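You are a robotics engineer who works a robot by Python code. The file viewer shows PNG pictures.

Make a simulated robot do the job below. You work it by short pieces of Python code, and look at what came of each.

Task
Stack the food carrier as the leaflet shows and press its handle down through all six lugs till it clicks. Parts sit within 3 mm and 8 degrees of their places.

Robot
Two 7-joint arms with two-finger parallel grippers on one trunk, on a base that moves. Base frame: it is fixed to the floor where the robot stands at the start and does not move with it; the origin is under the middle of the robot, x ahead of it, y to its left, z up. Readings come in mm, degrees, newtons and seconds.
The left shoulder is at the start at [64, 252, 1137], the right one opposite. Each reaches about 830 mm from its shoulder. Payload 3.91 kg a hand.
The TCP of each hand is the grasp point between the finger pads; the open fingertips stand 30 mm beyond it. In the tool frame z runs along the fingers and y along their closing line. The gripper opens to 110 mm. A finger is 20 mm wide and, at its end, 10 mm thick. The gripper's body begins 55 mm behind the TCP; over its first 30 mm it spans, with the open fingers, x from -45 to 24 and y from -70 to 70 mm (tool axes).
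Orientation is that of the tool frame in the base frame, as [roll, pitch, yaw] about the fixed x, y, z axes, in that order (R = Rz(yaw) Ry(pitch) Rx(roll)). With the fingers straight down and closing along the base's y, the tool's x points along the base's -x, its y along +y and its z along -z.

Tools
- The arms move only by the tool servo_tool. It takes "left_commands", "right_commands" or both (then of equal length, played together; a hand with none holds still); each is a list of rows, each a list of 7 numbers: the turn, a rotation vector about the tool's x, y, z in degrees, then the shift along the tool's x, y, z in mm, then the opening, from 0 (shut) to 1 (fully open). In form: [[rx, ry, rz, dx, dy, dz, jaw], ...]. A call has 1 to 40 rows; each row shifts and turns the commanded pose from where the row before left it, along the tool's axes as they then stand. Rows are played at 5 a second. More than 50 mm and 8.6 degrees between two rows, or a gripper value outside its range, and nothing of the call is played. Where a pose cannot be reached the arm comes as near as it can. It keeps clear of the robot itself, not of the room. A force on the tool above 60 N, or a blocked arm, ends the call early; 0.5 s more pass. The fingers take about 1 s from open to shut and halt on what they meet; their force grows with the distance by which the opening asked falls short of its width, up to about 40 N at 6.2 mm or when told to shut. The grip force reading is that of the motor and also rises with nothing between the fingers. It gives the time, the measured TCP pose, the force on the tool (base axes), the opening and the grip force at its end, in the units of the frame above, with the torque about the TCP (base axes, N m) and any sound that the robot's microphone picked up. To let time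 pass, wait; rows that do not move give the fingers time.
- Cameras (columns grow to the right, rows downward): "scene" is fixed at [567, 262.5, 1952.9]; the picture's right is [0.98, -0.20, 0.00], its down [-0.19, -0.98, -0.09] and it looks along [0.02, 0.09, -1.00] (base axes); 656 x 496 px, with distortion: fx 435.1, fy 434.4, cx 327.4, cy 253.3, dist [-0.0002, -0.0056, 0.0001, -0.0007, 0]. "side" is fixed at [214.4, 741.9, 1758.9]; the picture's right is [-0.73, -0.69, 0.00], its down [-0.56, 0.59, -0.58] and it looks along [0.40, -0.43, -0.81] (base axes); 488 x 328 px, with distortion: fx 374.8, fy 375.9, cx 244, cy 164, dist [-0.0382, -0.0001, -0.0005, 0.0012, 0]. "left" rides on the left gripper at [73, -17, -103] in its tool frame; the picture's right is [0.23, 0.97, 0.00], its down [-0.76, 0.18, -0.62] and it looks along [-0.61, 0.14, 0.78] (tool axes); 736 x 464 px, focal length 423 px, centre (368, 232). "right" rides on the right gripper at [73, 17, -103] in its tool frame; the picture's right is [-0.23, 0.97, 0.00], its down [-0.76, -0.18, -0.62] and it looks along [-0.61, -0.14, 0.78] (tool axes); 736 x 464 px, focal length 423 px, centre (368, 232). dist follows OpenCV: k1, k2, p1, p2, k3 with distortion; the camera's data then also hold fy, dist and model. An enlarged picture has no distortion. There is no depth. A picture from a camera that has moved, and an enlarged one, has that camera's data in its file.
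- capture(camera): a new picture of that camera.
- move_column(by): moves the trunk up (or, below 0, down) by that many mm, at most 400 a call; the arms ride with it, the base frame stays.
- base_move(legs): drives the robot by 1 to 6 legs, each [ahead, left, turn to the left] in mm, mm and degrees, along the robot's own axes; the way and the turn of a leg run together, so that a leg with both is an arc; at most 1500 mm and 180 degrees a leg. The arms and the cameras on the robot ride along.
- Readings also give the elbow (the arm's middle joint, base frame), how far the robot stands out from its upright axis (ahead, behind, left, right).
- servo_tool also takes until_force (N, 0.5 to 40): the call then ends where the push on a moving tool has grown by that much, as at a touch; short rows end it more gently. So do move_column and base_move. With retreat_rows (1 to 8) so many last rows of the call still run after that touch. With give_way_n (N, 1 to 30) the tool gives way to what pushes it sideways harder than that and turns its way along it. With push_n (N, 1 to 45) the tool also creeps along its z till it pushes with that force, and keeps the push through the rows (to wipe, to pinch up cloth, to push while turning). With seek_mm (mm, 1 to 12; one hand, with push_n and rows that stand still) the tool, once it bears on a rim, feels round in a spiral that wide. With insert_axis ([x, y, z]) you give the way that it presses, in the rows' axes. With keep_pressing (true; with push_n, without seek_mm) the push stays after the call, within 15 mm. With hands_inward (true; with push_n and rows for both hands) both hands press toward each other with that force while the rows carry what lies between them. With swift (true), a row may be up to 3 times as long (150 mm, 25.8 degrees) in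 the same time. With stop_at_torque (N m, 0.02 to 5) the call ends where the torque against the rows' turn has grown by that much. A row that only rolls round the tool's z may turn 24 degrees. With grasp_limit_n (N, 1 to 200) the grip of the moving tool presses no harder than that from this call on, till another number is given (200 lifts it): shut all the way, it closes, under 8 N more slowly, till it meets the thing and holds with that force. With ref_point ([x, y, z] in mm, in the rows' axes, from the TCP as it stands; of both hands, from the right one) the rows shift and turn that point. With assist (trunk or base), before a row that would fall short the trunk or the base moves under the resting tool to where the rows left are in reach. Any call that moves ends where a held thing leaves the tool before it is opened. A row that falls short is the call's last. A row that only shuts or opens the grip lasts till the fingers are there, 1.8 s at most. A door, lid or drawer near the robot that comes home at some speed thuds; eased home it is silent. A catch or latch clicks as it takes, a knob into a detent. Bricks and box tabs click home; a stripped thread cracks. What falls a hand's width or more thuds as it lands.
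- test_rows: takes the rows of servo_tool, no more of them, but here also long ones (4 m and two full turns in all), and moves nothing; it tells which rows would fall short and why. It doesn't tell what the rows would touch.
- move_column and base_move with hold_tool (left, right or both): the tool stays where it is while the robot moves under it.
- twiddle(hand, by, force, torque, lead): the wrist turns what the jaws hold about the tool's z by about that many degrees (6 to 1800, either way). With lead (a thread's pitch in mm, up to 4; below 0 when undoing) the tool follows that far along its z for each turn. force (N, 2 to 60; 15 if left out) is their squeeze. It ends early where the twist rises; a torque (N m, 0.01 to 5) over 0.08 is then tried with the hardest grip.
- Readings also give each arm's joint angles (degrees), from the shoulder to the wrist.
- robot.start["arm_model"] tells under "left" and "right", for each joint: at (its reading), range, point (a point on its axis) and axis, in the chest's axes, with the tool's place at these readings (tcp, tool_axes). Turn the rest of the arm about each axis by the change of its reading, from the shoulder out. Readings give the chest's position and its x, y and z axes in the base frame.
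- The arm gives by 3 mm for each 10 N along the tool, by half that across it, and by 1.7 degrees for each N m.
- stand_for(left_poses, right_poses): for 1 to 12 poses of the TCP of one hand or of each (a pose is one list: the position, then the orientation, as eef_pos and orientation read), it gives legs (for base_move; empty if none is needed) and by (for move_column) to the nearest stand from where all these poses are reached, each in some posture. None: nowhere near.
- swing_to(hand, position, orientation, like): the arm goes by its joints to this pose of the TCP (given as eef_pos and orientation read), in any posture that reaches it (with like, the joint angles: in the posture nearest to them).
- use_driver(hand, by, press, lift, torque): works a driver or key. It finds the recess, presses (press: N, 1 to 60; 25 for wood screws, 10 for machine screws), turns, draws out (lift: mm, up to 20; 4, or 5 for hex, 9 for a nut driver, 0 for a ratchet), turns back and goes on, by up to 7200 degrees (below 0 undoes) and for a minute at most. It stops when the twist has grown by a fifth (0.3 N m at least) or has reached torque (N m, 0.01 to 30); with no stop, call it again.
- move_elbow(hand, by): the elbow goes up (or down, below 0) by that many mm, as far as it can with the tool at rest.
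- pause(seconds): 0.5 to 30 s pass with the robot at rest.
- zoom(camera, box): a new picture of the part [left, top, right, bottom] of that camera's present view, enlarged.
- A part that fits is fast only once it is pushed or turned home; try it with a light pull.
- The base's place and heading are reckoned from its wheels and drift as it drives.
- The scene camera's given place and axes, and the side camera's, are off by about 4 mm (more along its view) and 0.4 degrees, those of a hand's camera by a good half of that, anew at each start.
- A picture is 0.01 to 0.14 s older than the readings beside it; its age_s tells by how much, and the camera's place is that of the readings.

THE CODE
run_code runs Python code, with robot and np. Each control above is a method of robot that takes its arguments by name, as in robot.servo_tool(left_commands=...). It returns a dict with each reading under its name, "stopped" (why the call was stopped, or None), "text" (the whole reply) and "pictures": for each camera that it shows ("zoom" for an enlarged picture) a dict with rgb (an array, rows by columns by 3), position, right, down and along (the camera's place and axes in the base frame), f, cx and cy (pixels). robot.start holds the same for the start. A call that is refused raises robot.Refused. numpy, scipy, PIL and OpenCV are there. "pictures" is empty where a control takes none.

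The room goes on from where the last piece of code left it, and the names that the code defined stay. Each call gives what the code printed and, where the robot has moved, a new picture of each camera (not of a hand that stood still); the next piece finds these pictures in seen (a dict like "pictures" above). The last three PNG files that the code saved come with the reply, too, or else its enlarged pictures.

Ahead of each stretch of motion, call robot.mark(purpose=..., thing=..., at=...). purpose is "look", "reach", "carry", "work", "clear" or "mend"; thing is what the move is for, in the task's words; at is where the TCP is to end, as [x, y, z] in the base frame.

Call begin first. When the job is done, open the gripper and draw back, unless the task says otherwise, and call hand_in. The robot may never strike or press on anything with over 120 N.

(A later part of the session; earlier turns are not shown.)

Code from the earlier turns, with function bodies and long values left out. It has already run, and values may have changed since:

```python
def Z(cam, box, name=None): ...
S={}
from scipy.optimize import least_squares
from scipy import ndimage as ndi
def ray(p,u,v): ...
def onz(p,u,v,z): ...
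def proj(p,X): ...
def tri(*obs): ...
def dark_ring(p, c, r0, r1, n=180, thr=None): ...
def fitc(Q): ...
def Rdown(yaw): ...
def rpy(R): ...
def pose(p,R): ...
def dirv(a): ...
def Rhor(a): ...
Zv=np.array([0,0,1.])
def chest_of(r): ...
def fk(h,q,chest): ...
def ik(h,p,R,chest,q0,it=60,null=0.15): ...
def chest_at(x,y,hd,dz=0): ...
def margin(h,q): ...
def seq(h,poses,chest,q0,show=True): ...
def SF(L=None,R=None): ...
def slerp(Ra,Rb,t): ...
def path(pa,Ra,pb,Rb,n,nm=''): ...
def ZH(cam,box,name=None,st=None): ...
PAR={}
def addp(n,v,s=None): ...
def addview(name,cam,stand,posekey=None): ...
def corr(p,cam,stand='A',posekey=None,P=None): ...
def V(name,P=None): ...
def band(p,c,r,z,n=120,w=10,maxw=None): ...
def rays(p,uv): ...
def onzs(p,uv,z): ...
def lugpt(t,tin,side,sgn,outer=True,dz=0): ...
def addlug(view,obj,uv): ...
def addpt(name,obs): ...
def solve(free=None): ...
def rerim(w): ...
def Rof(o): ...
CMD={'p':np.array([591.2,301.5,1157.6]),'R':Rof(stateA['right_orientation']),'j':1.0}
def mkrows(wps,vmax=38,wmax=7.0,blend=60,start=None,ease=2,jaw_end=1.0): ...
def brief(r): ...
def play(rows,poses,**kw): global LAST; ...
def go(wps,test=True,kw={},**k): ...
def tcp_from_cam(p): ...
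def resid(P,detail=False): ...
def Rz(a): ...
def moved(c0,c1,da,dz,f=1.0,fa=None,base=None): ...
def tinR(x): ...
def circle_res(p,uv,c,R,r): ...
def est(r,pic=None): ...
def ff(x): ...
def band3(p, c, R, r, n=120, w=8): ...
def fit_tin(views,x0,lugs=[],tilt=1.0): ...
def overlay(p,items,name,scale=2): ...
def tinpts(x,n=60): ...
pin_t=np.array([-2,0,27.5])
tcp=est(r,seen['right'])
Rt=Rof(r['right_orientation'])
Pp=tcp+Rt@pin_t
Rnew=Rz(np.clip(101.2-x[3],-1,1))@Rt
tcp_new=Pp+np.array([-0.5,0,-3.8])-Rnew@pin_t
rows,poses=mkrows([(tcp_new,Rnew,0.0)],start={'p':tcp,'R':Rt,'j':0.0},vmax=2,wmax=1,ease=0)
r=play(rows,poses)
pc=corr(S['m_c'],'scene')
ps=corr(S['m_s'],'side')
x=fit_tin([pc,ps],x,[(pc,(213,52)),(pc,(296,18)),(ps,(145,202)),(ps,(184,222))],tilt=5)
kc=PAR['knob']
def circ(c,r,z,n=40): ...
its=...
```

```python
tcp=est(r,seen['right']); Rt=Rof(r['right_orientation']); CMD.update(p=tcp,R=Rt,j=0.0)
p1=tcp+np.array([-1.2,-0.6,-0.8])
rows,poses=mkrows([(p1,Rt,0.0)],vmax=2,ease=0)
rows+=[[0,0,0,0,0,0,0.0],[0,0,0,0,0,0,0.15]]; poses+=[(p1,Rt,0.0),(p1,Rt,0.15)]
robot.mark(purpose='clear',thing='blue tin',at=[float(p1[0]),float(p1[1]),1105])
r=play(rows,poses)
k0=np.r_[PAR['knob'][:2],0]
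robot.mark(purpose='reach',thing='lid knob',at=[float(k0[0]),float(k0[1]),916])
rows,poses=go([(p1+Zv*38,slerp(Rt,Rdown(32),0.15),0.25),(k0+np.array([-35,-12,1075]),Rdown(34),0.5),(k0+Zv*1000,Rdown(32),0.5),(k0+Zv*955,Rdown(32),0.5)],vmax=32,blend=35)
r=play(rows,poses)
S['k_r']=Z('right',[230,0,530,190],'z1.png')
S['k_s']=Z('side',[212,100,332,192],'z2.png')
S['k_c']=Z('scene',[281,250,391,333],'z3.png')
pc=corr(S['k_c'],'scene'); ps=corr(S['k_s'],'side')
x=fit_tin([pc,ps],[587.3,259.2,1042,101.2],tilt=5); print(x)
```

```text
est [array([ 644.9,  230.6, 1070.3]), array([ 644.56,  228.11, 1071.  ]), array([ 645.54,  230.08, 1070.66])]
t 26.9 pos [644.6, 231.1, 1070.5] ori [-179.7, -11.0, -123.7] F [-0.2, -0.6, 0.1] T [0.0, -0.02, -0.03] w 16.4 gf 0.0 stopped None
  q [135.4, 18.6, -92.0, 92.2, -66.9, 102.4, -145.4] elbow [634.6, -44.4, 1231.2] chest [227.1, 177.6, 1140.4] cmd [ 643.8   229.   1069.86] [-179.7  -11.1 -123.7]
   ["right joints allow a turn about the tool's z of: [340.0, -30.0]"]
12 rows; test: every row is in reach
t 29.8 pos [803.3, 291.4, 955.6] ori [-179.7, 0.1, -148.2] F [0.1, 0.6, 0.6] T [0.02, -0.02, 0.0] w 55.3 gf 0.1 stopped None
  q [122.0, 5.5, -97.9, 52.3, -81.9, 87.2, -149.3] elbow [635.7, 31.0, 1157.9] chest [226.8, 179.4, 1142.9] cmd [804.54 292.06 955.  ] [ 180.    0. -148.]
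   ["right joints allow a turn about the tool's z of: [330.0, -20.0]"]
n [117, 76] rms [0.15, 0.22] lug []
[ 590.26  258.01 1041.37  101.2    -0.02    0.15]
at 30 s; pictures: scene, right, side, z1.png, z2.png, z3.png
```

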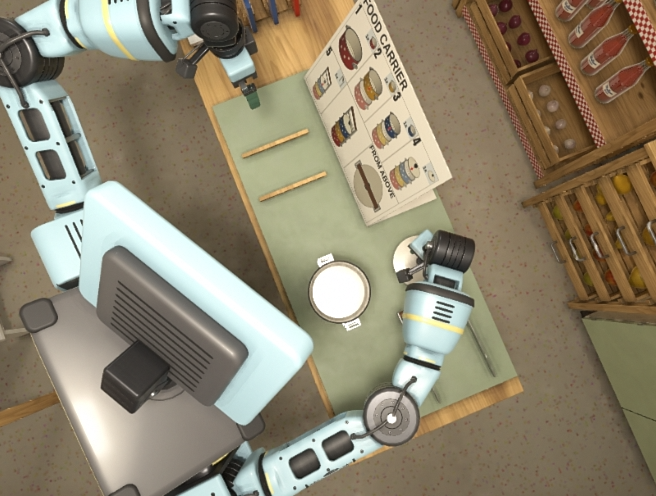

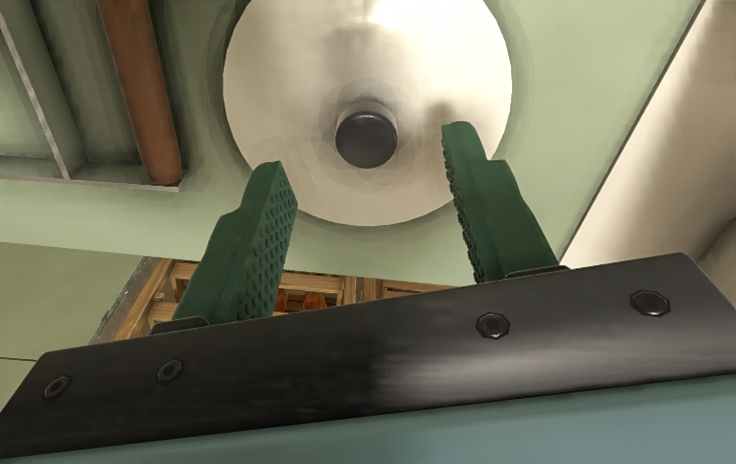

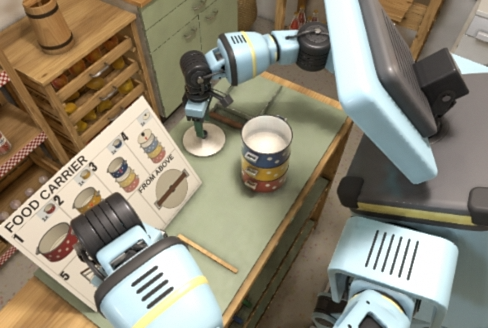

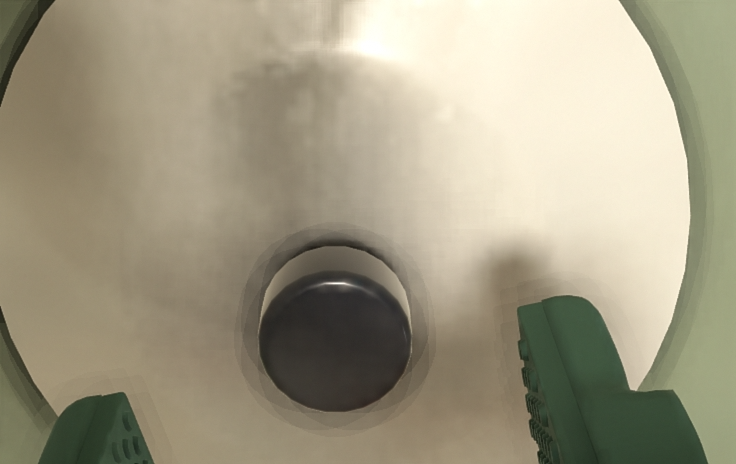

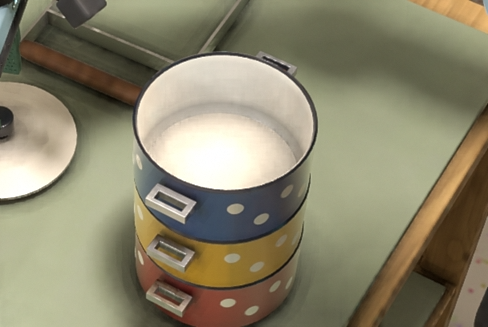

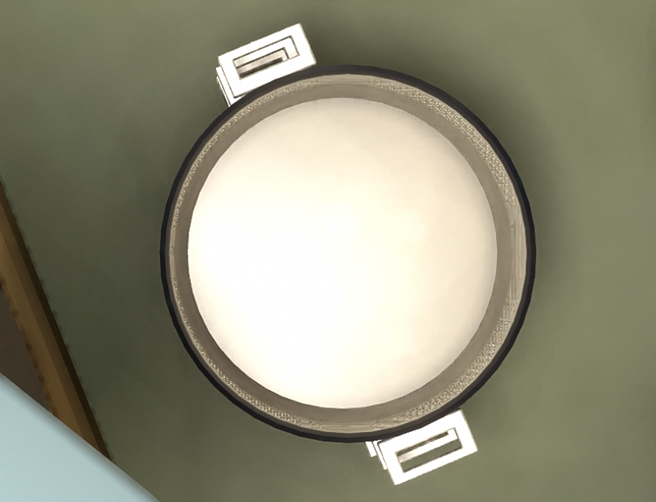

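```python
x=fit_tin([pc,ps],x,[(pc,(217,57)),(pc,(300,23)),(pc,(394,485)),(pc,(477,451)),(ps,(146,199)),(ps,(185,219))],tilt=0.3); print(x); xblue=x
S['k_c2']=Z('scene',[305,245,349,278]); S['k_c3']=Z('scene',[330,308,374,341]); S['k_s2']=Z('side',[232,148,282,198])
its=[(tinpts([*PAR['red'][:2],925.7,101.2]),(0,255,0)),(tinpts([587.3,259.2,983.8,101.25]),(0,255,255)),(tinpts(x),(255,0,255))]
overlay(corr(S['k_c2'],'scene'),its,'z1.png',1.5)
overlay(corr(S['k_c3'],'scene'),its,'z2.png',1.5)
overlay(corr(S['k_s2'],'side'),its,'z3.png',2)
print(S['k_c2']['f'])
```

```text
n [117, 76] rms [0.15, 0.25] lug [[0.5, 0.3], [-1.5, 0.9], [0.3, -0.3], [-0.7, -0.8], [-1.1, -1.1], [-1.1, -1.9]]
[ 590.26  258.01 1041.33  101.53   -0.1     0.13]
6483.6
at 30 s; pictures: z1.png, z2.png, z3.png
```

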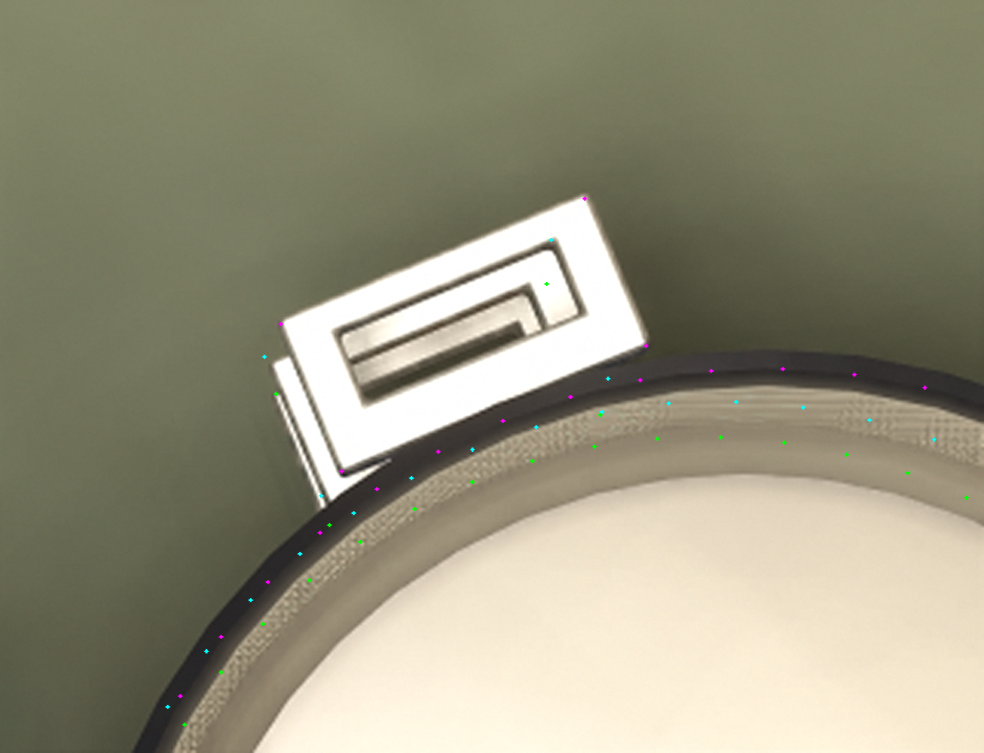

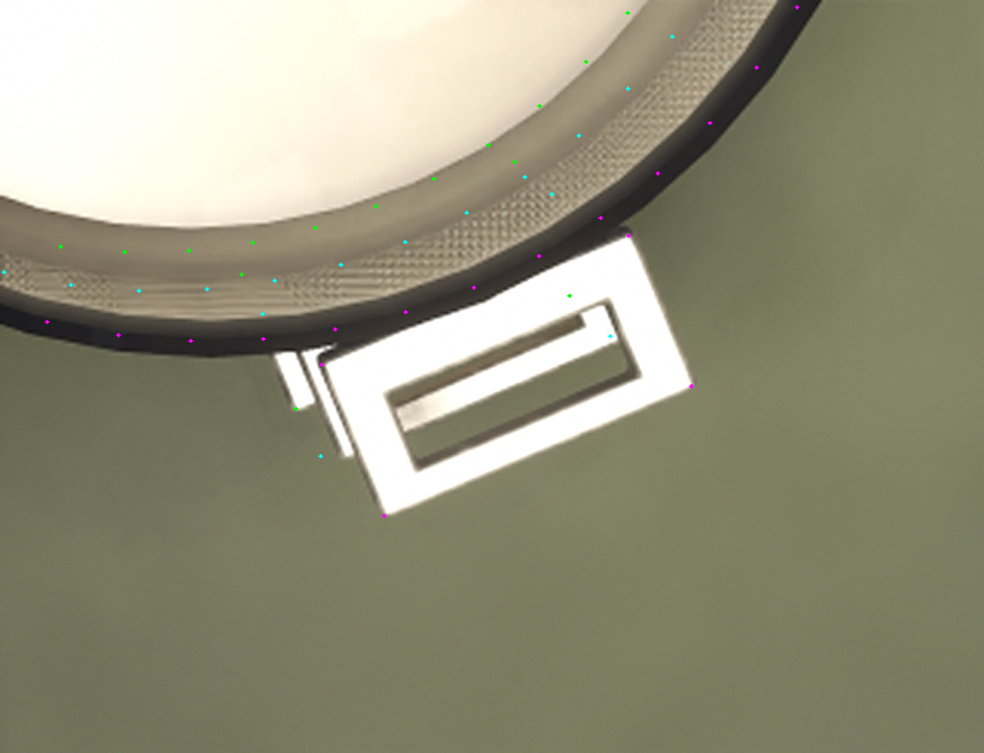

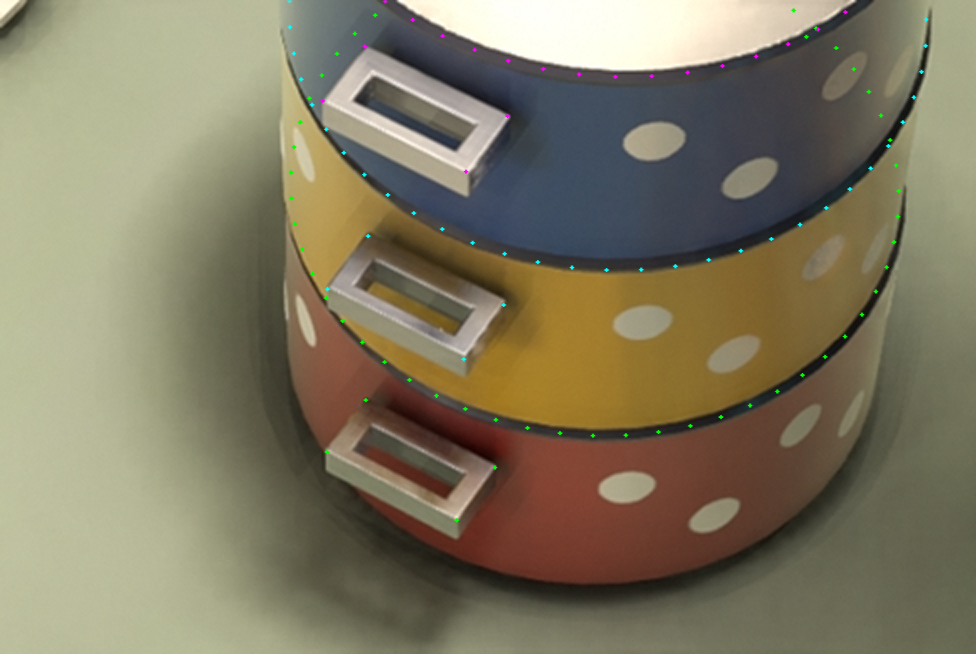

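```python
addview('k_r','right','A','pR5'); addpt('knob',[('k_r',(335.5,341))])
S['k_r2']=Z('right',[0,0,320,202],'z1.png'); addview('k_r2','right','A','pR5')
sd=solve()
p=S['k_r']; now=p['position']+np.c_[p['right'],p['down'],p['along']]@PAR['pR5'][:3]-Rof(r['right_orientation'])@np.array([73,17,-103]); print(now,est(r,p),PAR['knob'],PAR['right'])
d=np.r_[PAR['knob'][:2],PAR['knob'][2]+15.5]-now; print(d)
assert np.linalg.norm(d[:2])<4
rows,poses=mkrows([(CMD['p']+d,CMD['R'],0.36)],vmax=15,ease=1)
rows+= [[0,0,0,0,0,0,0.0]]*2; poses+=[(poses[-1][0],poses[-1][1],0.0)]*2
r=play(rows,poses,grasp_limit_n=25)
S['k2_r']=Z('right',[230,50,530,240],'z2.png')
S['k2_s']=Z('side',[165,105,245,160],'z3.png')
```

```text
est [array([803.3, 291.4, 955.6]), array([803.63, 291.71, 956.65]), array([803.94, 291.16, 956.32])]
[803.85 291.51 956.33] [803.62 291.42 956.19] [805.   291.9  900.86] [ 1.84 -0.78 -2.05  0.06 -0.35  0.02]
[  1.15   0.39 -39.97]
t 31.8 pos [804.6, 292.3, 915.4] ori [-179.8, 0.1, -148.2] F [-0.5, -0.7, -0.9] T [0.05, 0.01, 0.0] w 24.8 gf 22.3 stopped None
  q [118.3, 4.9, -99.1, 51.3, -83.7, 83.9, -149.7] elbow [636.6, 36.3, 1136.5] chest [226.8, 179.3, 1142.9] cmd [805.69 292.45 915.03] [ 180.    0. -148.]
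   ["right joints allow a turn about the tool's z of: [320.0, -20.0]"]
at 32 s; pictures: scene, right, side, z1.png, z2.png, z3.png
```

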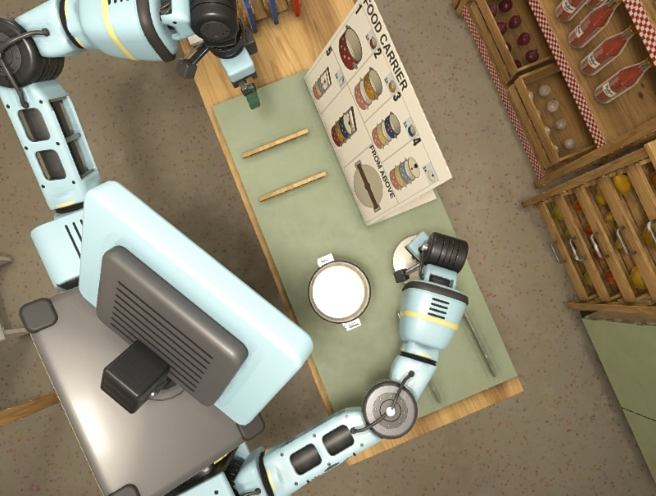

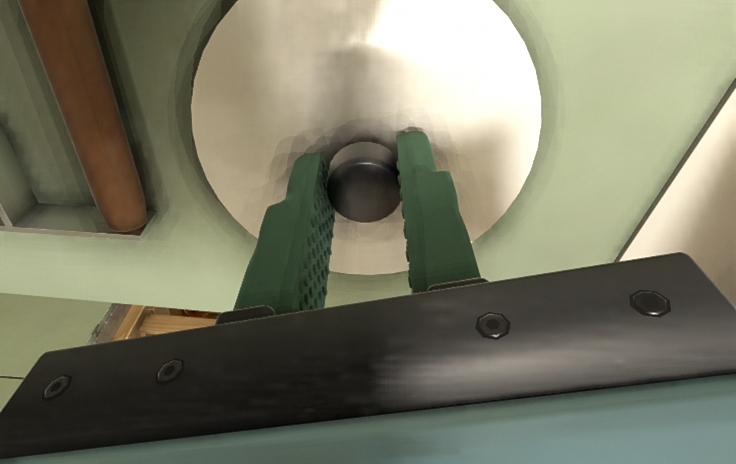

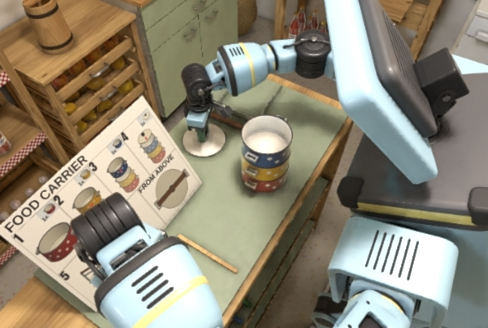

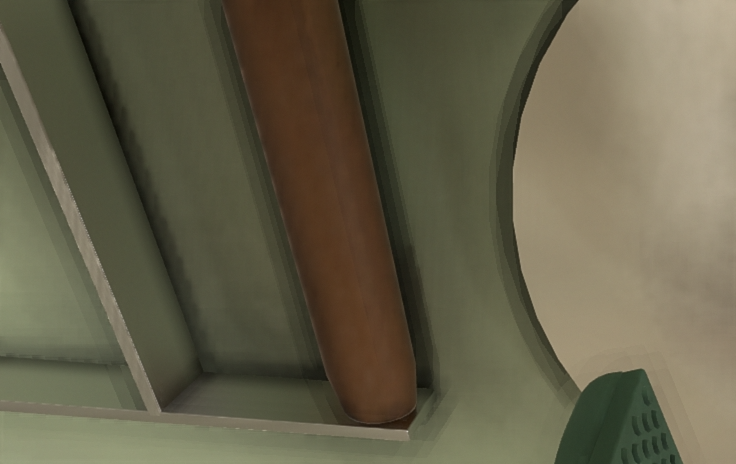

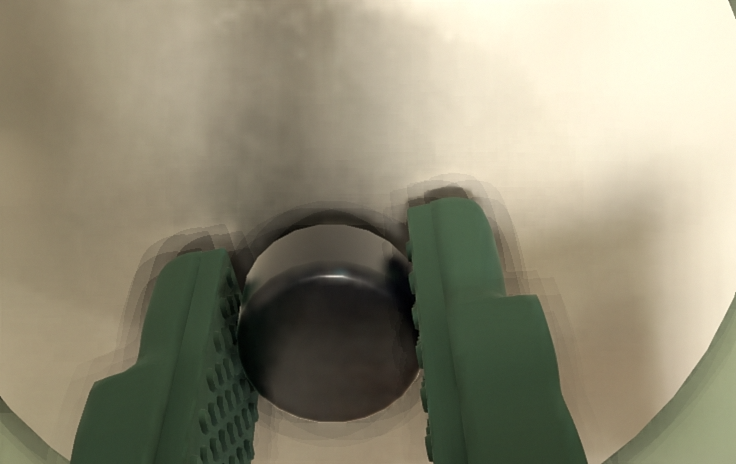

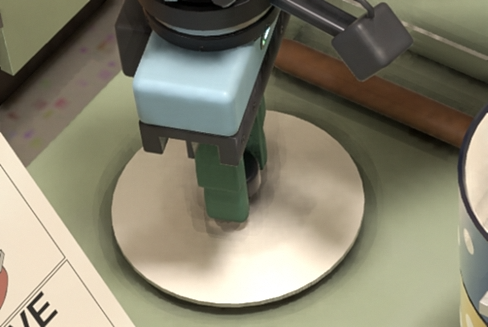

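```python
now=est(r,seen['right']); off=CMD['p']-now
k0=np.r_[PAR['knob'][:2],0]; b0=np.r_[xblue[:2],0]
R0=CMD['R']
wps=[(k0+(b0-k0)*0.06+Zv*1060+off,R0,0),(k0+(b0-k0)*0.3+Zv*1140+off,R0,0),(k0+(b0-k0)*0.9+Zv*1135+off,R0,0),(b0+Zv*1107+off,R0,0)]
rows,poses=go(wps,vmax=28,blend=35)
robot.mark(purpose='carry',thing='lid onto the blue tin',at=[float(b0[0]),float(b0[1]),1088])
r=play(rows,poses)
S['l_r']=Z('right',[160,0,580,265],'z1.png')
S['l_s']=Z('side',[212,90,332,192],'z2.png')
S['l_c']=Z('scene',[281,250,391,333],'z3.png')
```

```text
est [array([804.6, 292.3, 915.4]), array([804.18, 292.77, 915.37]), array([804.34, 292.71, 912.99])]
17 rows; test: every row is in reach
t 35.7 pos [590.7, 259.6, 1105.4] ori [-179.7, 0.1, -148.2] F [0.4, 0.4, -1.2] T [-0.02, 0.0, -0.01] w 24.8 gf 22.6 stopped None
  q [140.0, 18.0, -88.3, 101.7, -66.8, 94.3, -110.7] elbow [624.1, -43.7, 1264.6] chest [227.4, 178.5, 1144.1] cmd [ 591.58  257.87 1107.45] [ 180.    0. -148.]
   ["right joints allow a turn about the tool's z of: [300.0, -60.0]"]
at 36 s; pictures: scene, right, side, z1.png, z2.png, z3.png
```

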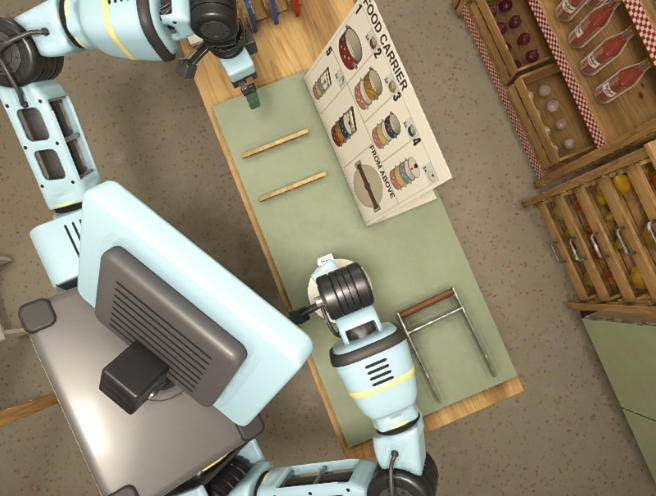

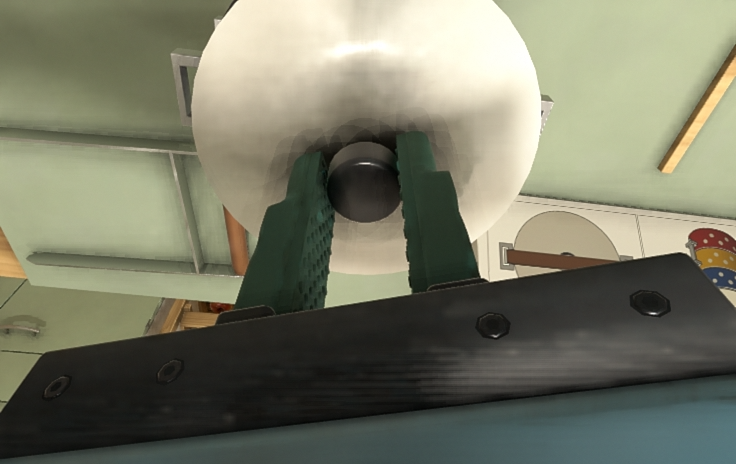

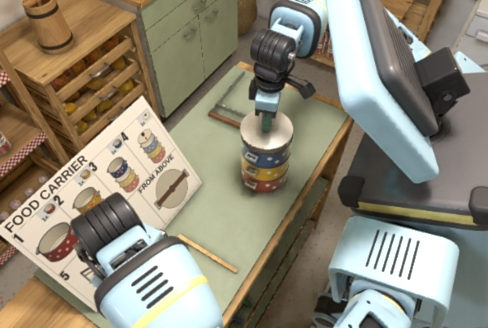

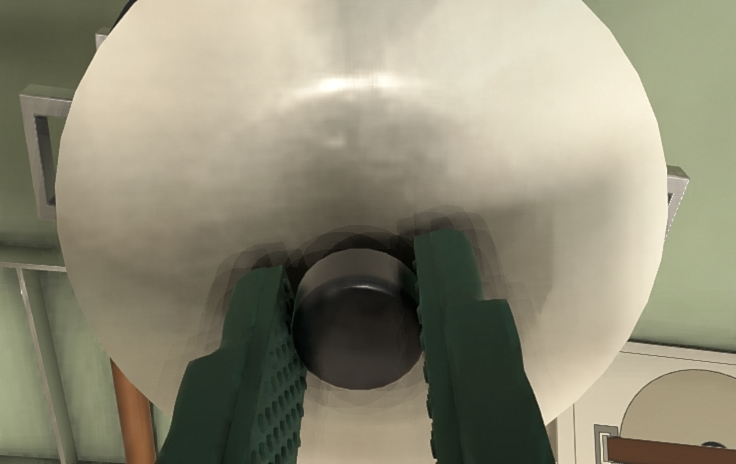

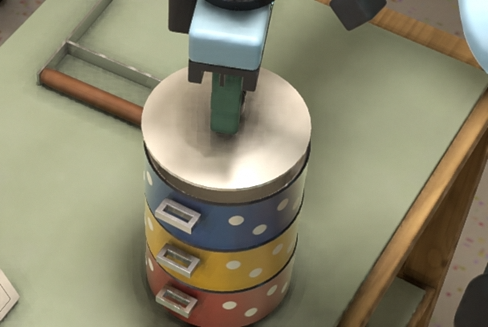

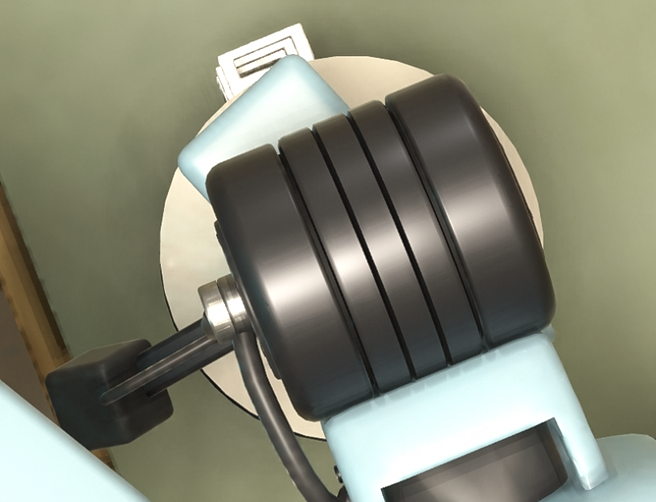

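```python
def edge_circle(p,c,r,z,w=5,n=180,thr=25):
    g=ndi.gaussian_filter(p['rgb'].astype(float).mean(2),0.7); H,W=g.shape
    a=np.linspace(0,2*np.pi,n,endpoint=False)
    f=lambda a,r:proj(p,np.c_[c[0]+r*np.cos(a),c[1]+r*np.sin(a),np.full(len(a),z)])
    uv=f(a,r); t=f(a+1e-3,r)-uv; t/=np.linalg.norm(t,axis=1)[:,None]; nr=np.c_[t[:,1],-t[:,0]]
    nr*=np.sign(((f(a,r+1)-uv)*nr).sum(1))[:,None]; out=[]
    for q,m in zip(uv,nr):
        s=np.arange(-w,w,0.2); X=q+np.outer(s,m)
        if X[:,0].min()<1 or X[:,0].max()>W-2 or X[:,1].min()<1 or X[:,1].max()>H-2: continue
        v=ndi.map_coordinates(g,[X[:,1],X[:,0]],order=1); d=-np.gradient(ndi.gaussian_filter1d(v,2))*5; i=np.argmax(d)
        if d[i]>thr/3 and v[0]>130 and 2<i<len(s)-3: out.append(X[i])
    return np.array(out).reshape(-1,2)
def fit_lid(views,x0,r0=None):
    x=np.array([*x0,r0 or 65.3],float)
    for w in(8,3):
        B=[(p,edge_circle(p,x[:2],x[3],x[2],w=w)) for p in views]
        f=lambda x:np.concatenate([circle_res(p,uv,x[:3],np.eye(3),x[3])/0.3 for p,uv in B]+[[(x[3]-(r0 or 65.3))/(0.02 if r0 else 1)]])
        x=least_squares(f,x,loss='cauchy').x
    print('n',[len(uv) for p,uv in B],[round(float(np.median(abs(circle_res(p,uv,x[:3],np.eye(3),x[3])))),2) for p,uv in B]); return x
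print('on table',fit_lid([V('lid'),V('slid'),V('Rlid')],[804.6,292,873]))
pc=corr(S['l_c'],'scene'); ps=corr(S['l_s'],'side')
xl=fit_lid([pc,ps],[590.5,259,1063]); print(xl,xblue)
overlay(pc,[(circ(xl,xl[3],xl[2],90),(255,0,0))],'z1.png',1); overlay(ps,[(circ(xl,xl[3],xl[2],90),(255,0,0)),(tinpts(xblue),(0,255,0))],'z2.png',2)
```

```text
n [180, 180, 180] [0.08, 0.35, 0.07]
on table [804.65 292.1  873.58  64.85]
n [98, 152] [0.24, 0.22]
[ 591.49  259.4  1063.02   65.23] [ 590.26  258.01 1041.33  101.53   -0.1     0.13]
at 36 s; pictures: z1.png, z2.png
```

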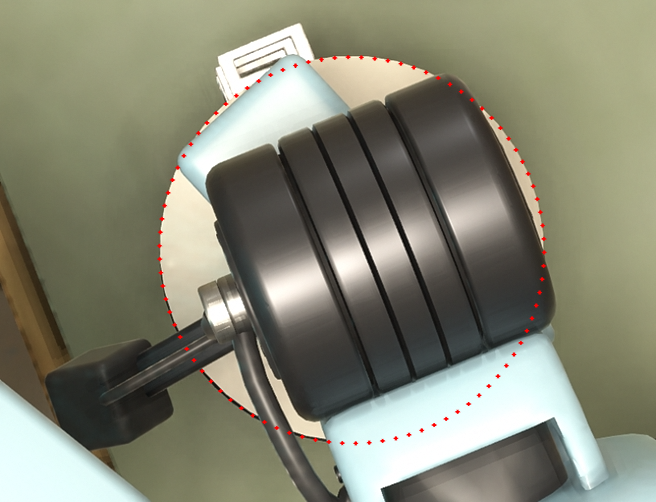

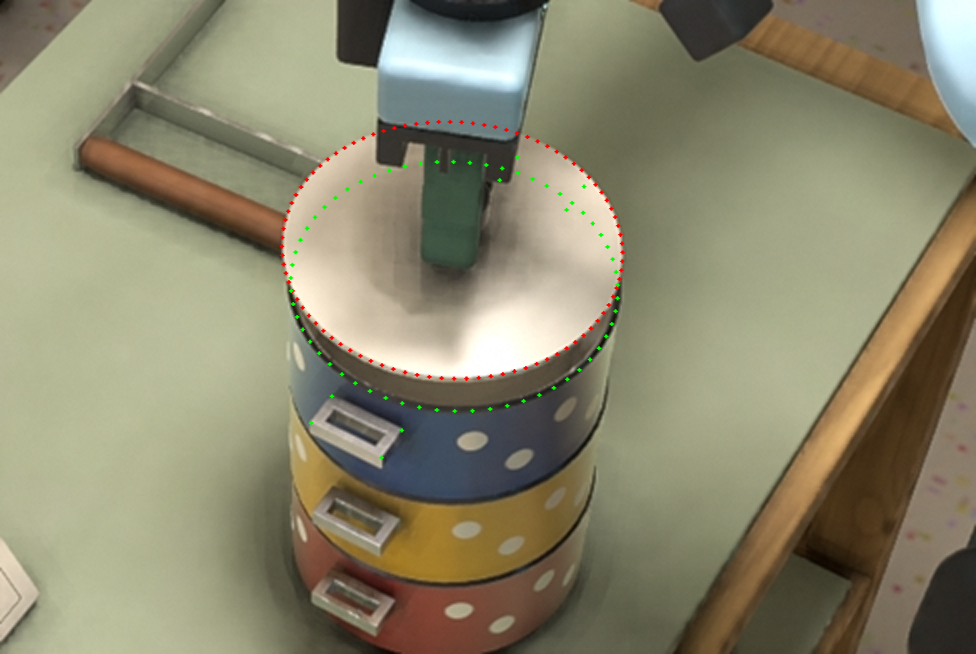

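```python
dxy=np.r_[xblue[:2]-xl[:2],0]; p0=CMD['p'].copy(); R0=CMD['R']
rows,poses=mkrows([(p0+dxy-Zv*6,R0,0),(p0+dxy-Zv*16,R0,0)],vmax=4,blend=1,ease=0)
r=play(rows,poses,until_force=3)
if not r['stopped']:
    u=np.r_[PAR['red'][:2]-xblue[:2],0]; u/=np.linalg.norm(u)
    rows,poses=mkrows([(CMD['p']+u*4.6,R0,0)],vmax=1.6,ease=0)
    r=play(rows,poses)
S['l_s']=Z('side',[212,90,332,192],'z2.png')
S['l_c']=Z('scene',[281,250,391,333],'z3.png')
S['l_s2']=Z('side',[232,148,282,198])
pc=corr(S['l_c'],'scene'); ps=corr(S['l_s'],'side')
xl=fit_lid([pc,ps],[586.5,259.5,1047],65.15); print(xl)
its=[(tinpts([*PAR['red'][:2],925.7,101.2]),(0,255,0)),(tinpts([587.22,259.2,983.8,101.2]),(0,255,255)),(tinpts([587.22,259.2,1041.4,101.2]),(255,0,255))]
overlay(corr(S['l_s2'],'side'),its,'z2.png',2)
S['l_c2']=Z('scene',[305,245,349,278]); overlay(corr(S['l_c2'],'scene'),its,'z1.png',1.5)
```

```text
t 37.0 pos [589.5, 256.8, 1091.1] ori [-179.7, 0.1, -148.2] F [-0.4, -0.9, -0.8] T [-0.01, 0.01, 0.04] w 24.8 gf 22.9 stopped None
  q [139.1, 18.6, -89.6, 103.6, -67.9, 92.5, -110.1] elbow [625.0, -47.9, 1256.7] chest [227.2, 178.8, 1144.6] cmd [ 590.35  256.48 1091.45] [ 180.    0. -148.]
   ["right joints allow a turn about the tool's z of: [300.0, -60.0]"]
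t 37.9 pos [585.2, 258.7, 1091.1] ori [-179.7, 0.1, -148.2] F [0.6, -1.0, -0.5] T [-0.01, -0.03, 0.02] w 24.8 gf 22.9 stopped None
  q [139.1, 18.2, -89.5, 104.0, -67.9, 92.3, -109.3] elbow [622.7, -47.0, 1256.7] chest [227.1, 178.7, 1144.6] cmd [ 586.11  258.27 1091.45] [ 180.    0. -148.]
   ["right joints allow a turn about the tool's z of: [300.0, -60.0]"]
n [104, 153] [0.17, 0.2]
[ 586.5   258.54 1048.09   65.16]
at 38 s; pictures: scene, right, side, z3.png, z2.png, z1.png
```

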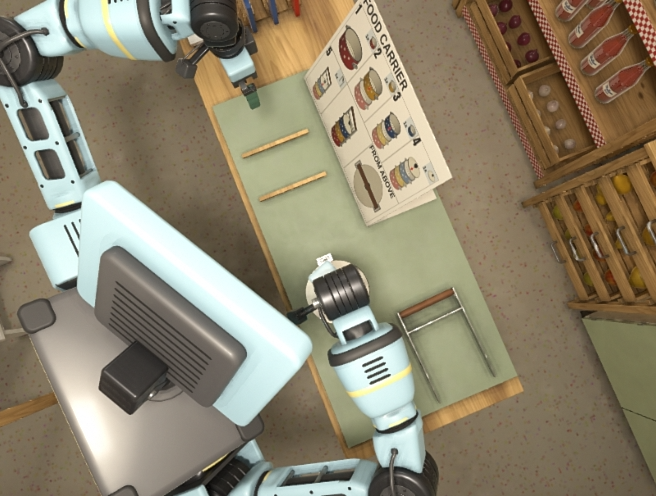

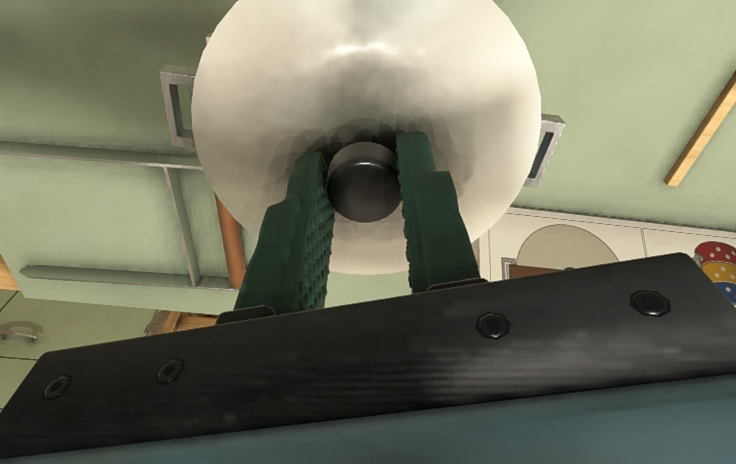

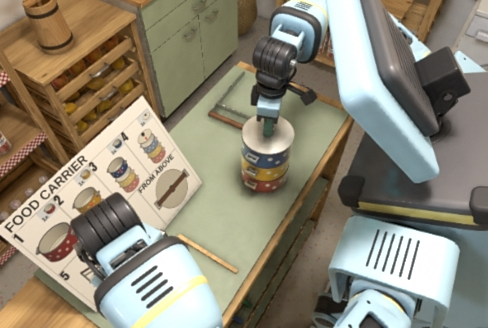

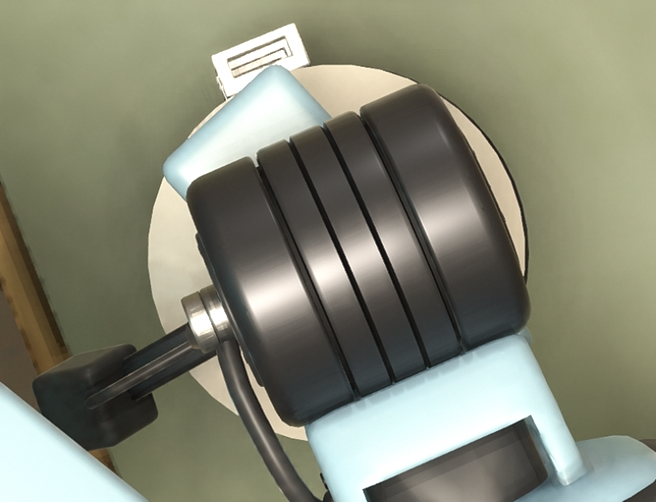

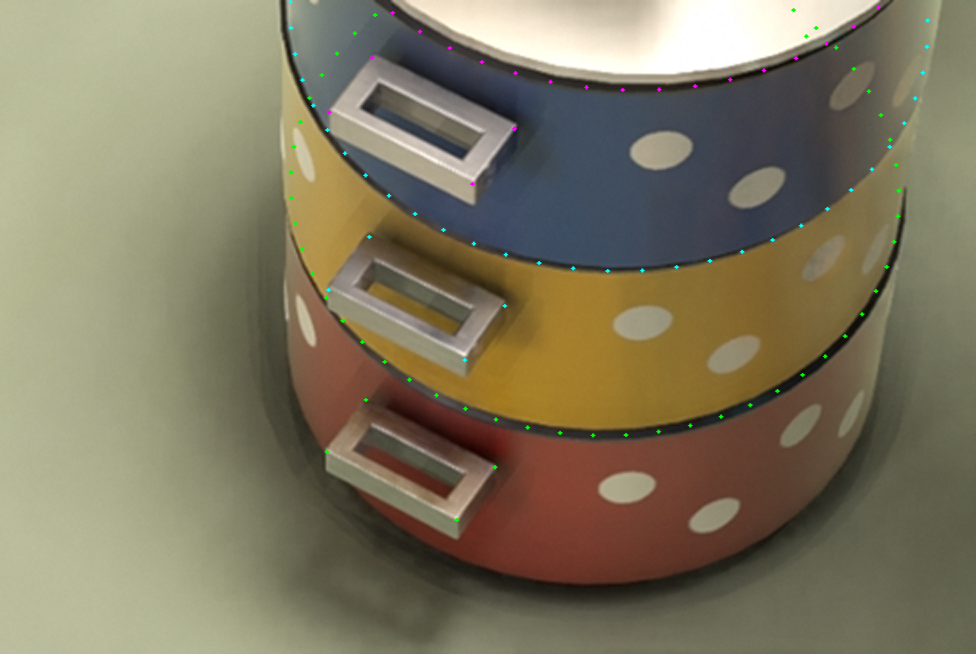

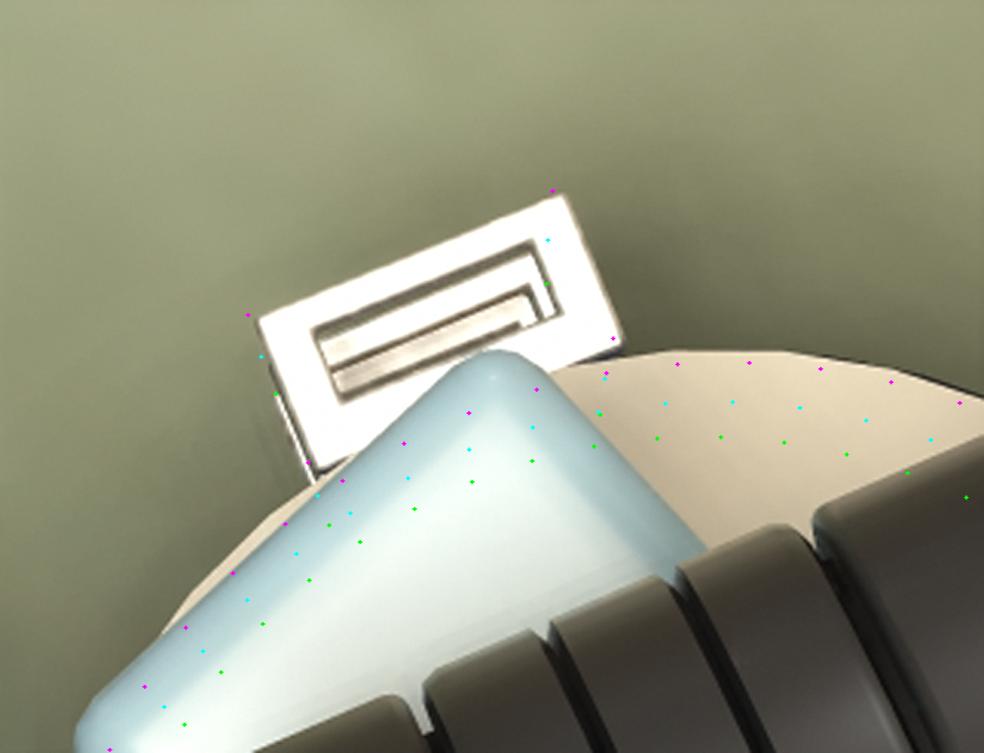

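```python
p0=CMD['p'].copy(); R0=CMD['R']; dd=np.array([1.3,0.1,0])
rows,poses=mkrows([(p0+dd-Zv*1.5,R0,0),(p0+dd-Zv*7,R0,0)],vmax=2,blend=0.1,ease=0)
r=play(rows,poses,until_force=2.5)
S['l_s']=Z('side',[212,90,332,192],'z2.png')
S['l_c']=Z('scene',[281,250,391,333],'z3.png')
pc=corr(S['l_c'],'scene'); ps=corr(S['l_s'],'side')
xl=fit_lid([pc,ps],[587.8,258.6,1045],65.15); print(xl)
addpt('hTR',[('k_r2',(408,435))]); addpt('hCR',[('k_r2',(155,413))]); sd=solve()
for k in ['hTL','hTR','hCL','hCR','tipL','tipR','matc']: print(k,PAR[k],sd[k])
```

```text
t 39.1 pos [586.6, 259.2, 1089.3] ori [-179.7, 0.1, -148.2] F [0.2, 0.3, 0.0] T [0.03, 0.02, 0.01] w 24.8 gf 22.6 stopped stopped in row 3 (right hand): the force on the tool changed by as much as was asked; the commanded pose now lies on the row's line, as far along as the tool got
  q [138.8, 18.2, -89.6, 103.8, -68.2, 92.2, -109.5] elbow [623.9, -44.7, 1255.3] chest [227.0, 178.8, 1144.6] cmd [ 586.6  259.2 1089.3] [-179.7    0.1 -148.2]
   ["right joints allow a turn about the tool's z of: [300.0, -60.0]", "stopped in row 3 (right hand): the force on the tool changed by as much as was asked; the commanded pose now lies on the row's line, as far along as the tool got"]
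n [102, 153] [0.21, 0.17]
[ 587.3   259.45 1045.92   65.11]
hTL [725.47 178.61 880.24] [1.74 0.9  2.63]
hTR [869.76 213.43 881.2 ] [1.97 0.97 2.38]
hCL [738.35 127.07 881.23] [1.77 0.98 2.74]
hCR [881.75 161.39 880.82] [1.95 1.02 2.3 ]
tipL [781.1  -53.03 873.92] [1.92 1.21 2.43]
tipR [924.91 -16.87 875.55] [2.31 1.39 2.96]
matc [982.96 -27.65 864.1 ] [2.51 1.49 3.08]
at 39 s; pictures: scene, side, z2.png, z3.png
```

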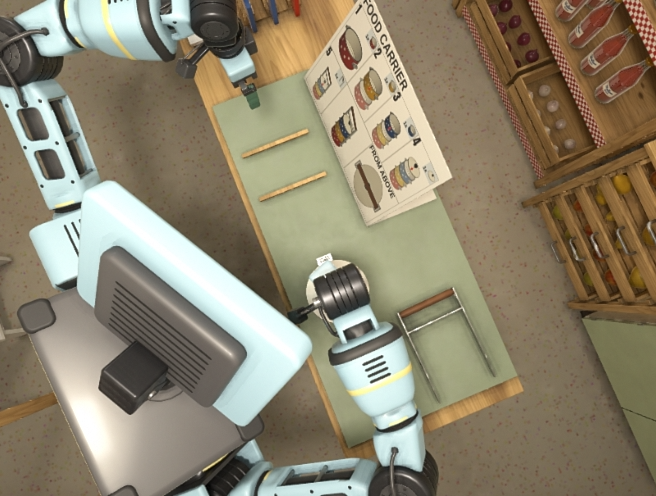

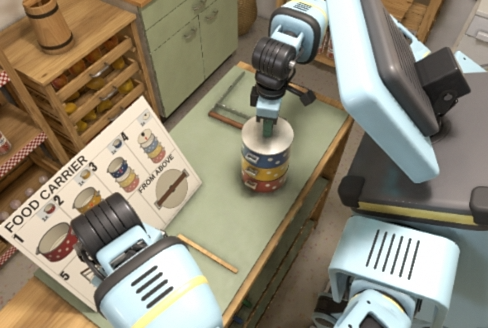

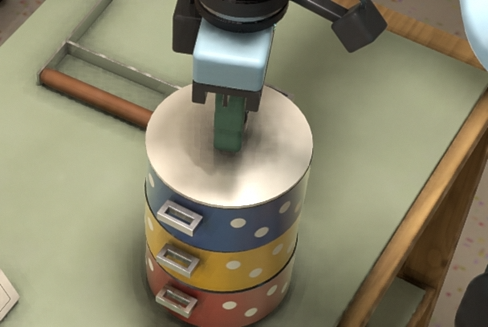

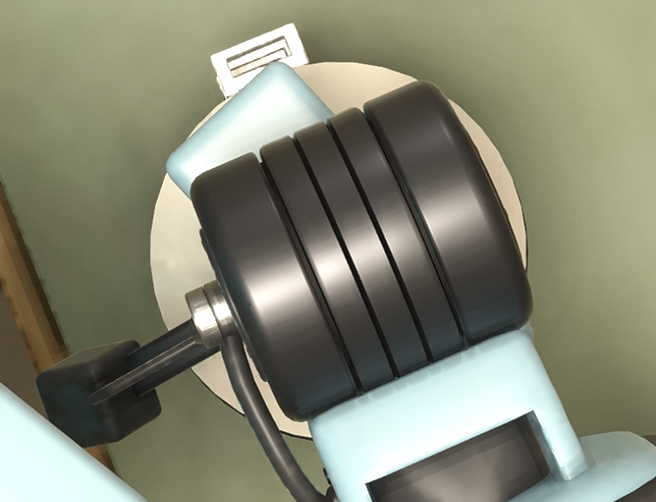

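```python
TL,TR_,CL,CR,tL,tR=[PAR[k] for k in ['hTL','hTR','hCL','hCR','tipL','tipR']]
top=(TL+TR_)/2; tip=(tL+tR)/2; legd=tip-top; legd[2]=0; Lh=np.linalg.norm(legd); legd/=Lh
hy=np.degrees(np.arctan2(legd[1],legd[0]))+90; print('yaw',hy,np.degrees(np.arctan2(*(TR_-TL)[1::-1])),'len',Lh)
bard=dirv(hy)
# bar silhouette in several views
def line_dist(p,uv,c,d):
    o,rd=ray(p,*uv); n=np.cross(rd,d); n/=np.linalg.norm(n); return abs((c-o)@n)
obs=[('k_r2',(228,20)),('k_r2',(322,350)),('k_r2',(343,20)),('k_r2',(414,345)),('Rlid',(97,110)),('Rlid',(232,395)),('Rlid',(157,95)),('Rlid',(274,378)),
     ('hanA',(200,222)),('hanA',(350,144)),('hanA',(200,261)),('hanA',(350,186))]
f=lambda x:[line_dist(V(v),uv,np.r_[(top+legd*x[0])[:2],x[1]],bard)-x[2] for v,uv in obs]
o=least_squares(f,[8.5,872.5,8],loss='soft_l1',f_scale=0.3); print(o.x,o.fun)
def box_pts(c,ax,half,n=12):
    P=[]
    for i in range(3):
        j,k=[m for m in range(3) if m!=i]
        for a in(-1,1):
            for b in(-1,1):
                for t in np.linspace(-1,1,n if half[i]>20 else 2): P.append(c+ax[i]*half[i]*t+ax[j]*half[j]*a+ax[k]*half[k]*b)
    return np.array(P)
barc=np.r_[(top+legd*o.x[0])[:2],o.x[1]]; print(barc)
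its=[(box_pts(np.r_[(top+legd*Lh/2)[:2],872.6]+s*74.2*bard,[legd,bard,Zv],[Lh/2,1.5,8.2],30),(255,0,0)) for s in(1,-1)]
its+=[(np.array([barc+bard*t+legd*s*o.x[2] for t in np.linspace(-70,70,15) for s in(1,-1)]),(0,255,0))]
overlay(V('k_r2'),its,'z1.png',1); overlay(V('hanA'),its,'z2.png',1.5); overlay(V('Ryel2'),its,'z3.png',1.5)
```

```text
yaw 13.487235729923569 13.565655575997623 len 237.51796389412343
[  8.49 872.33   8.69] [ 0.38  0.02  0.05  0.44  1.31 -1.18  0.01  0.01 -3.17 -0.02  0.05 -1.95]
[799.59 187.77 872.33]
at 39 s; pictures: z1.png, z2.png, z3.png
```

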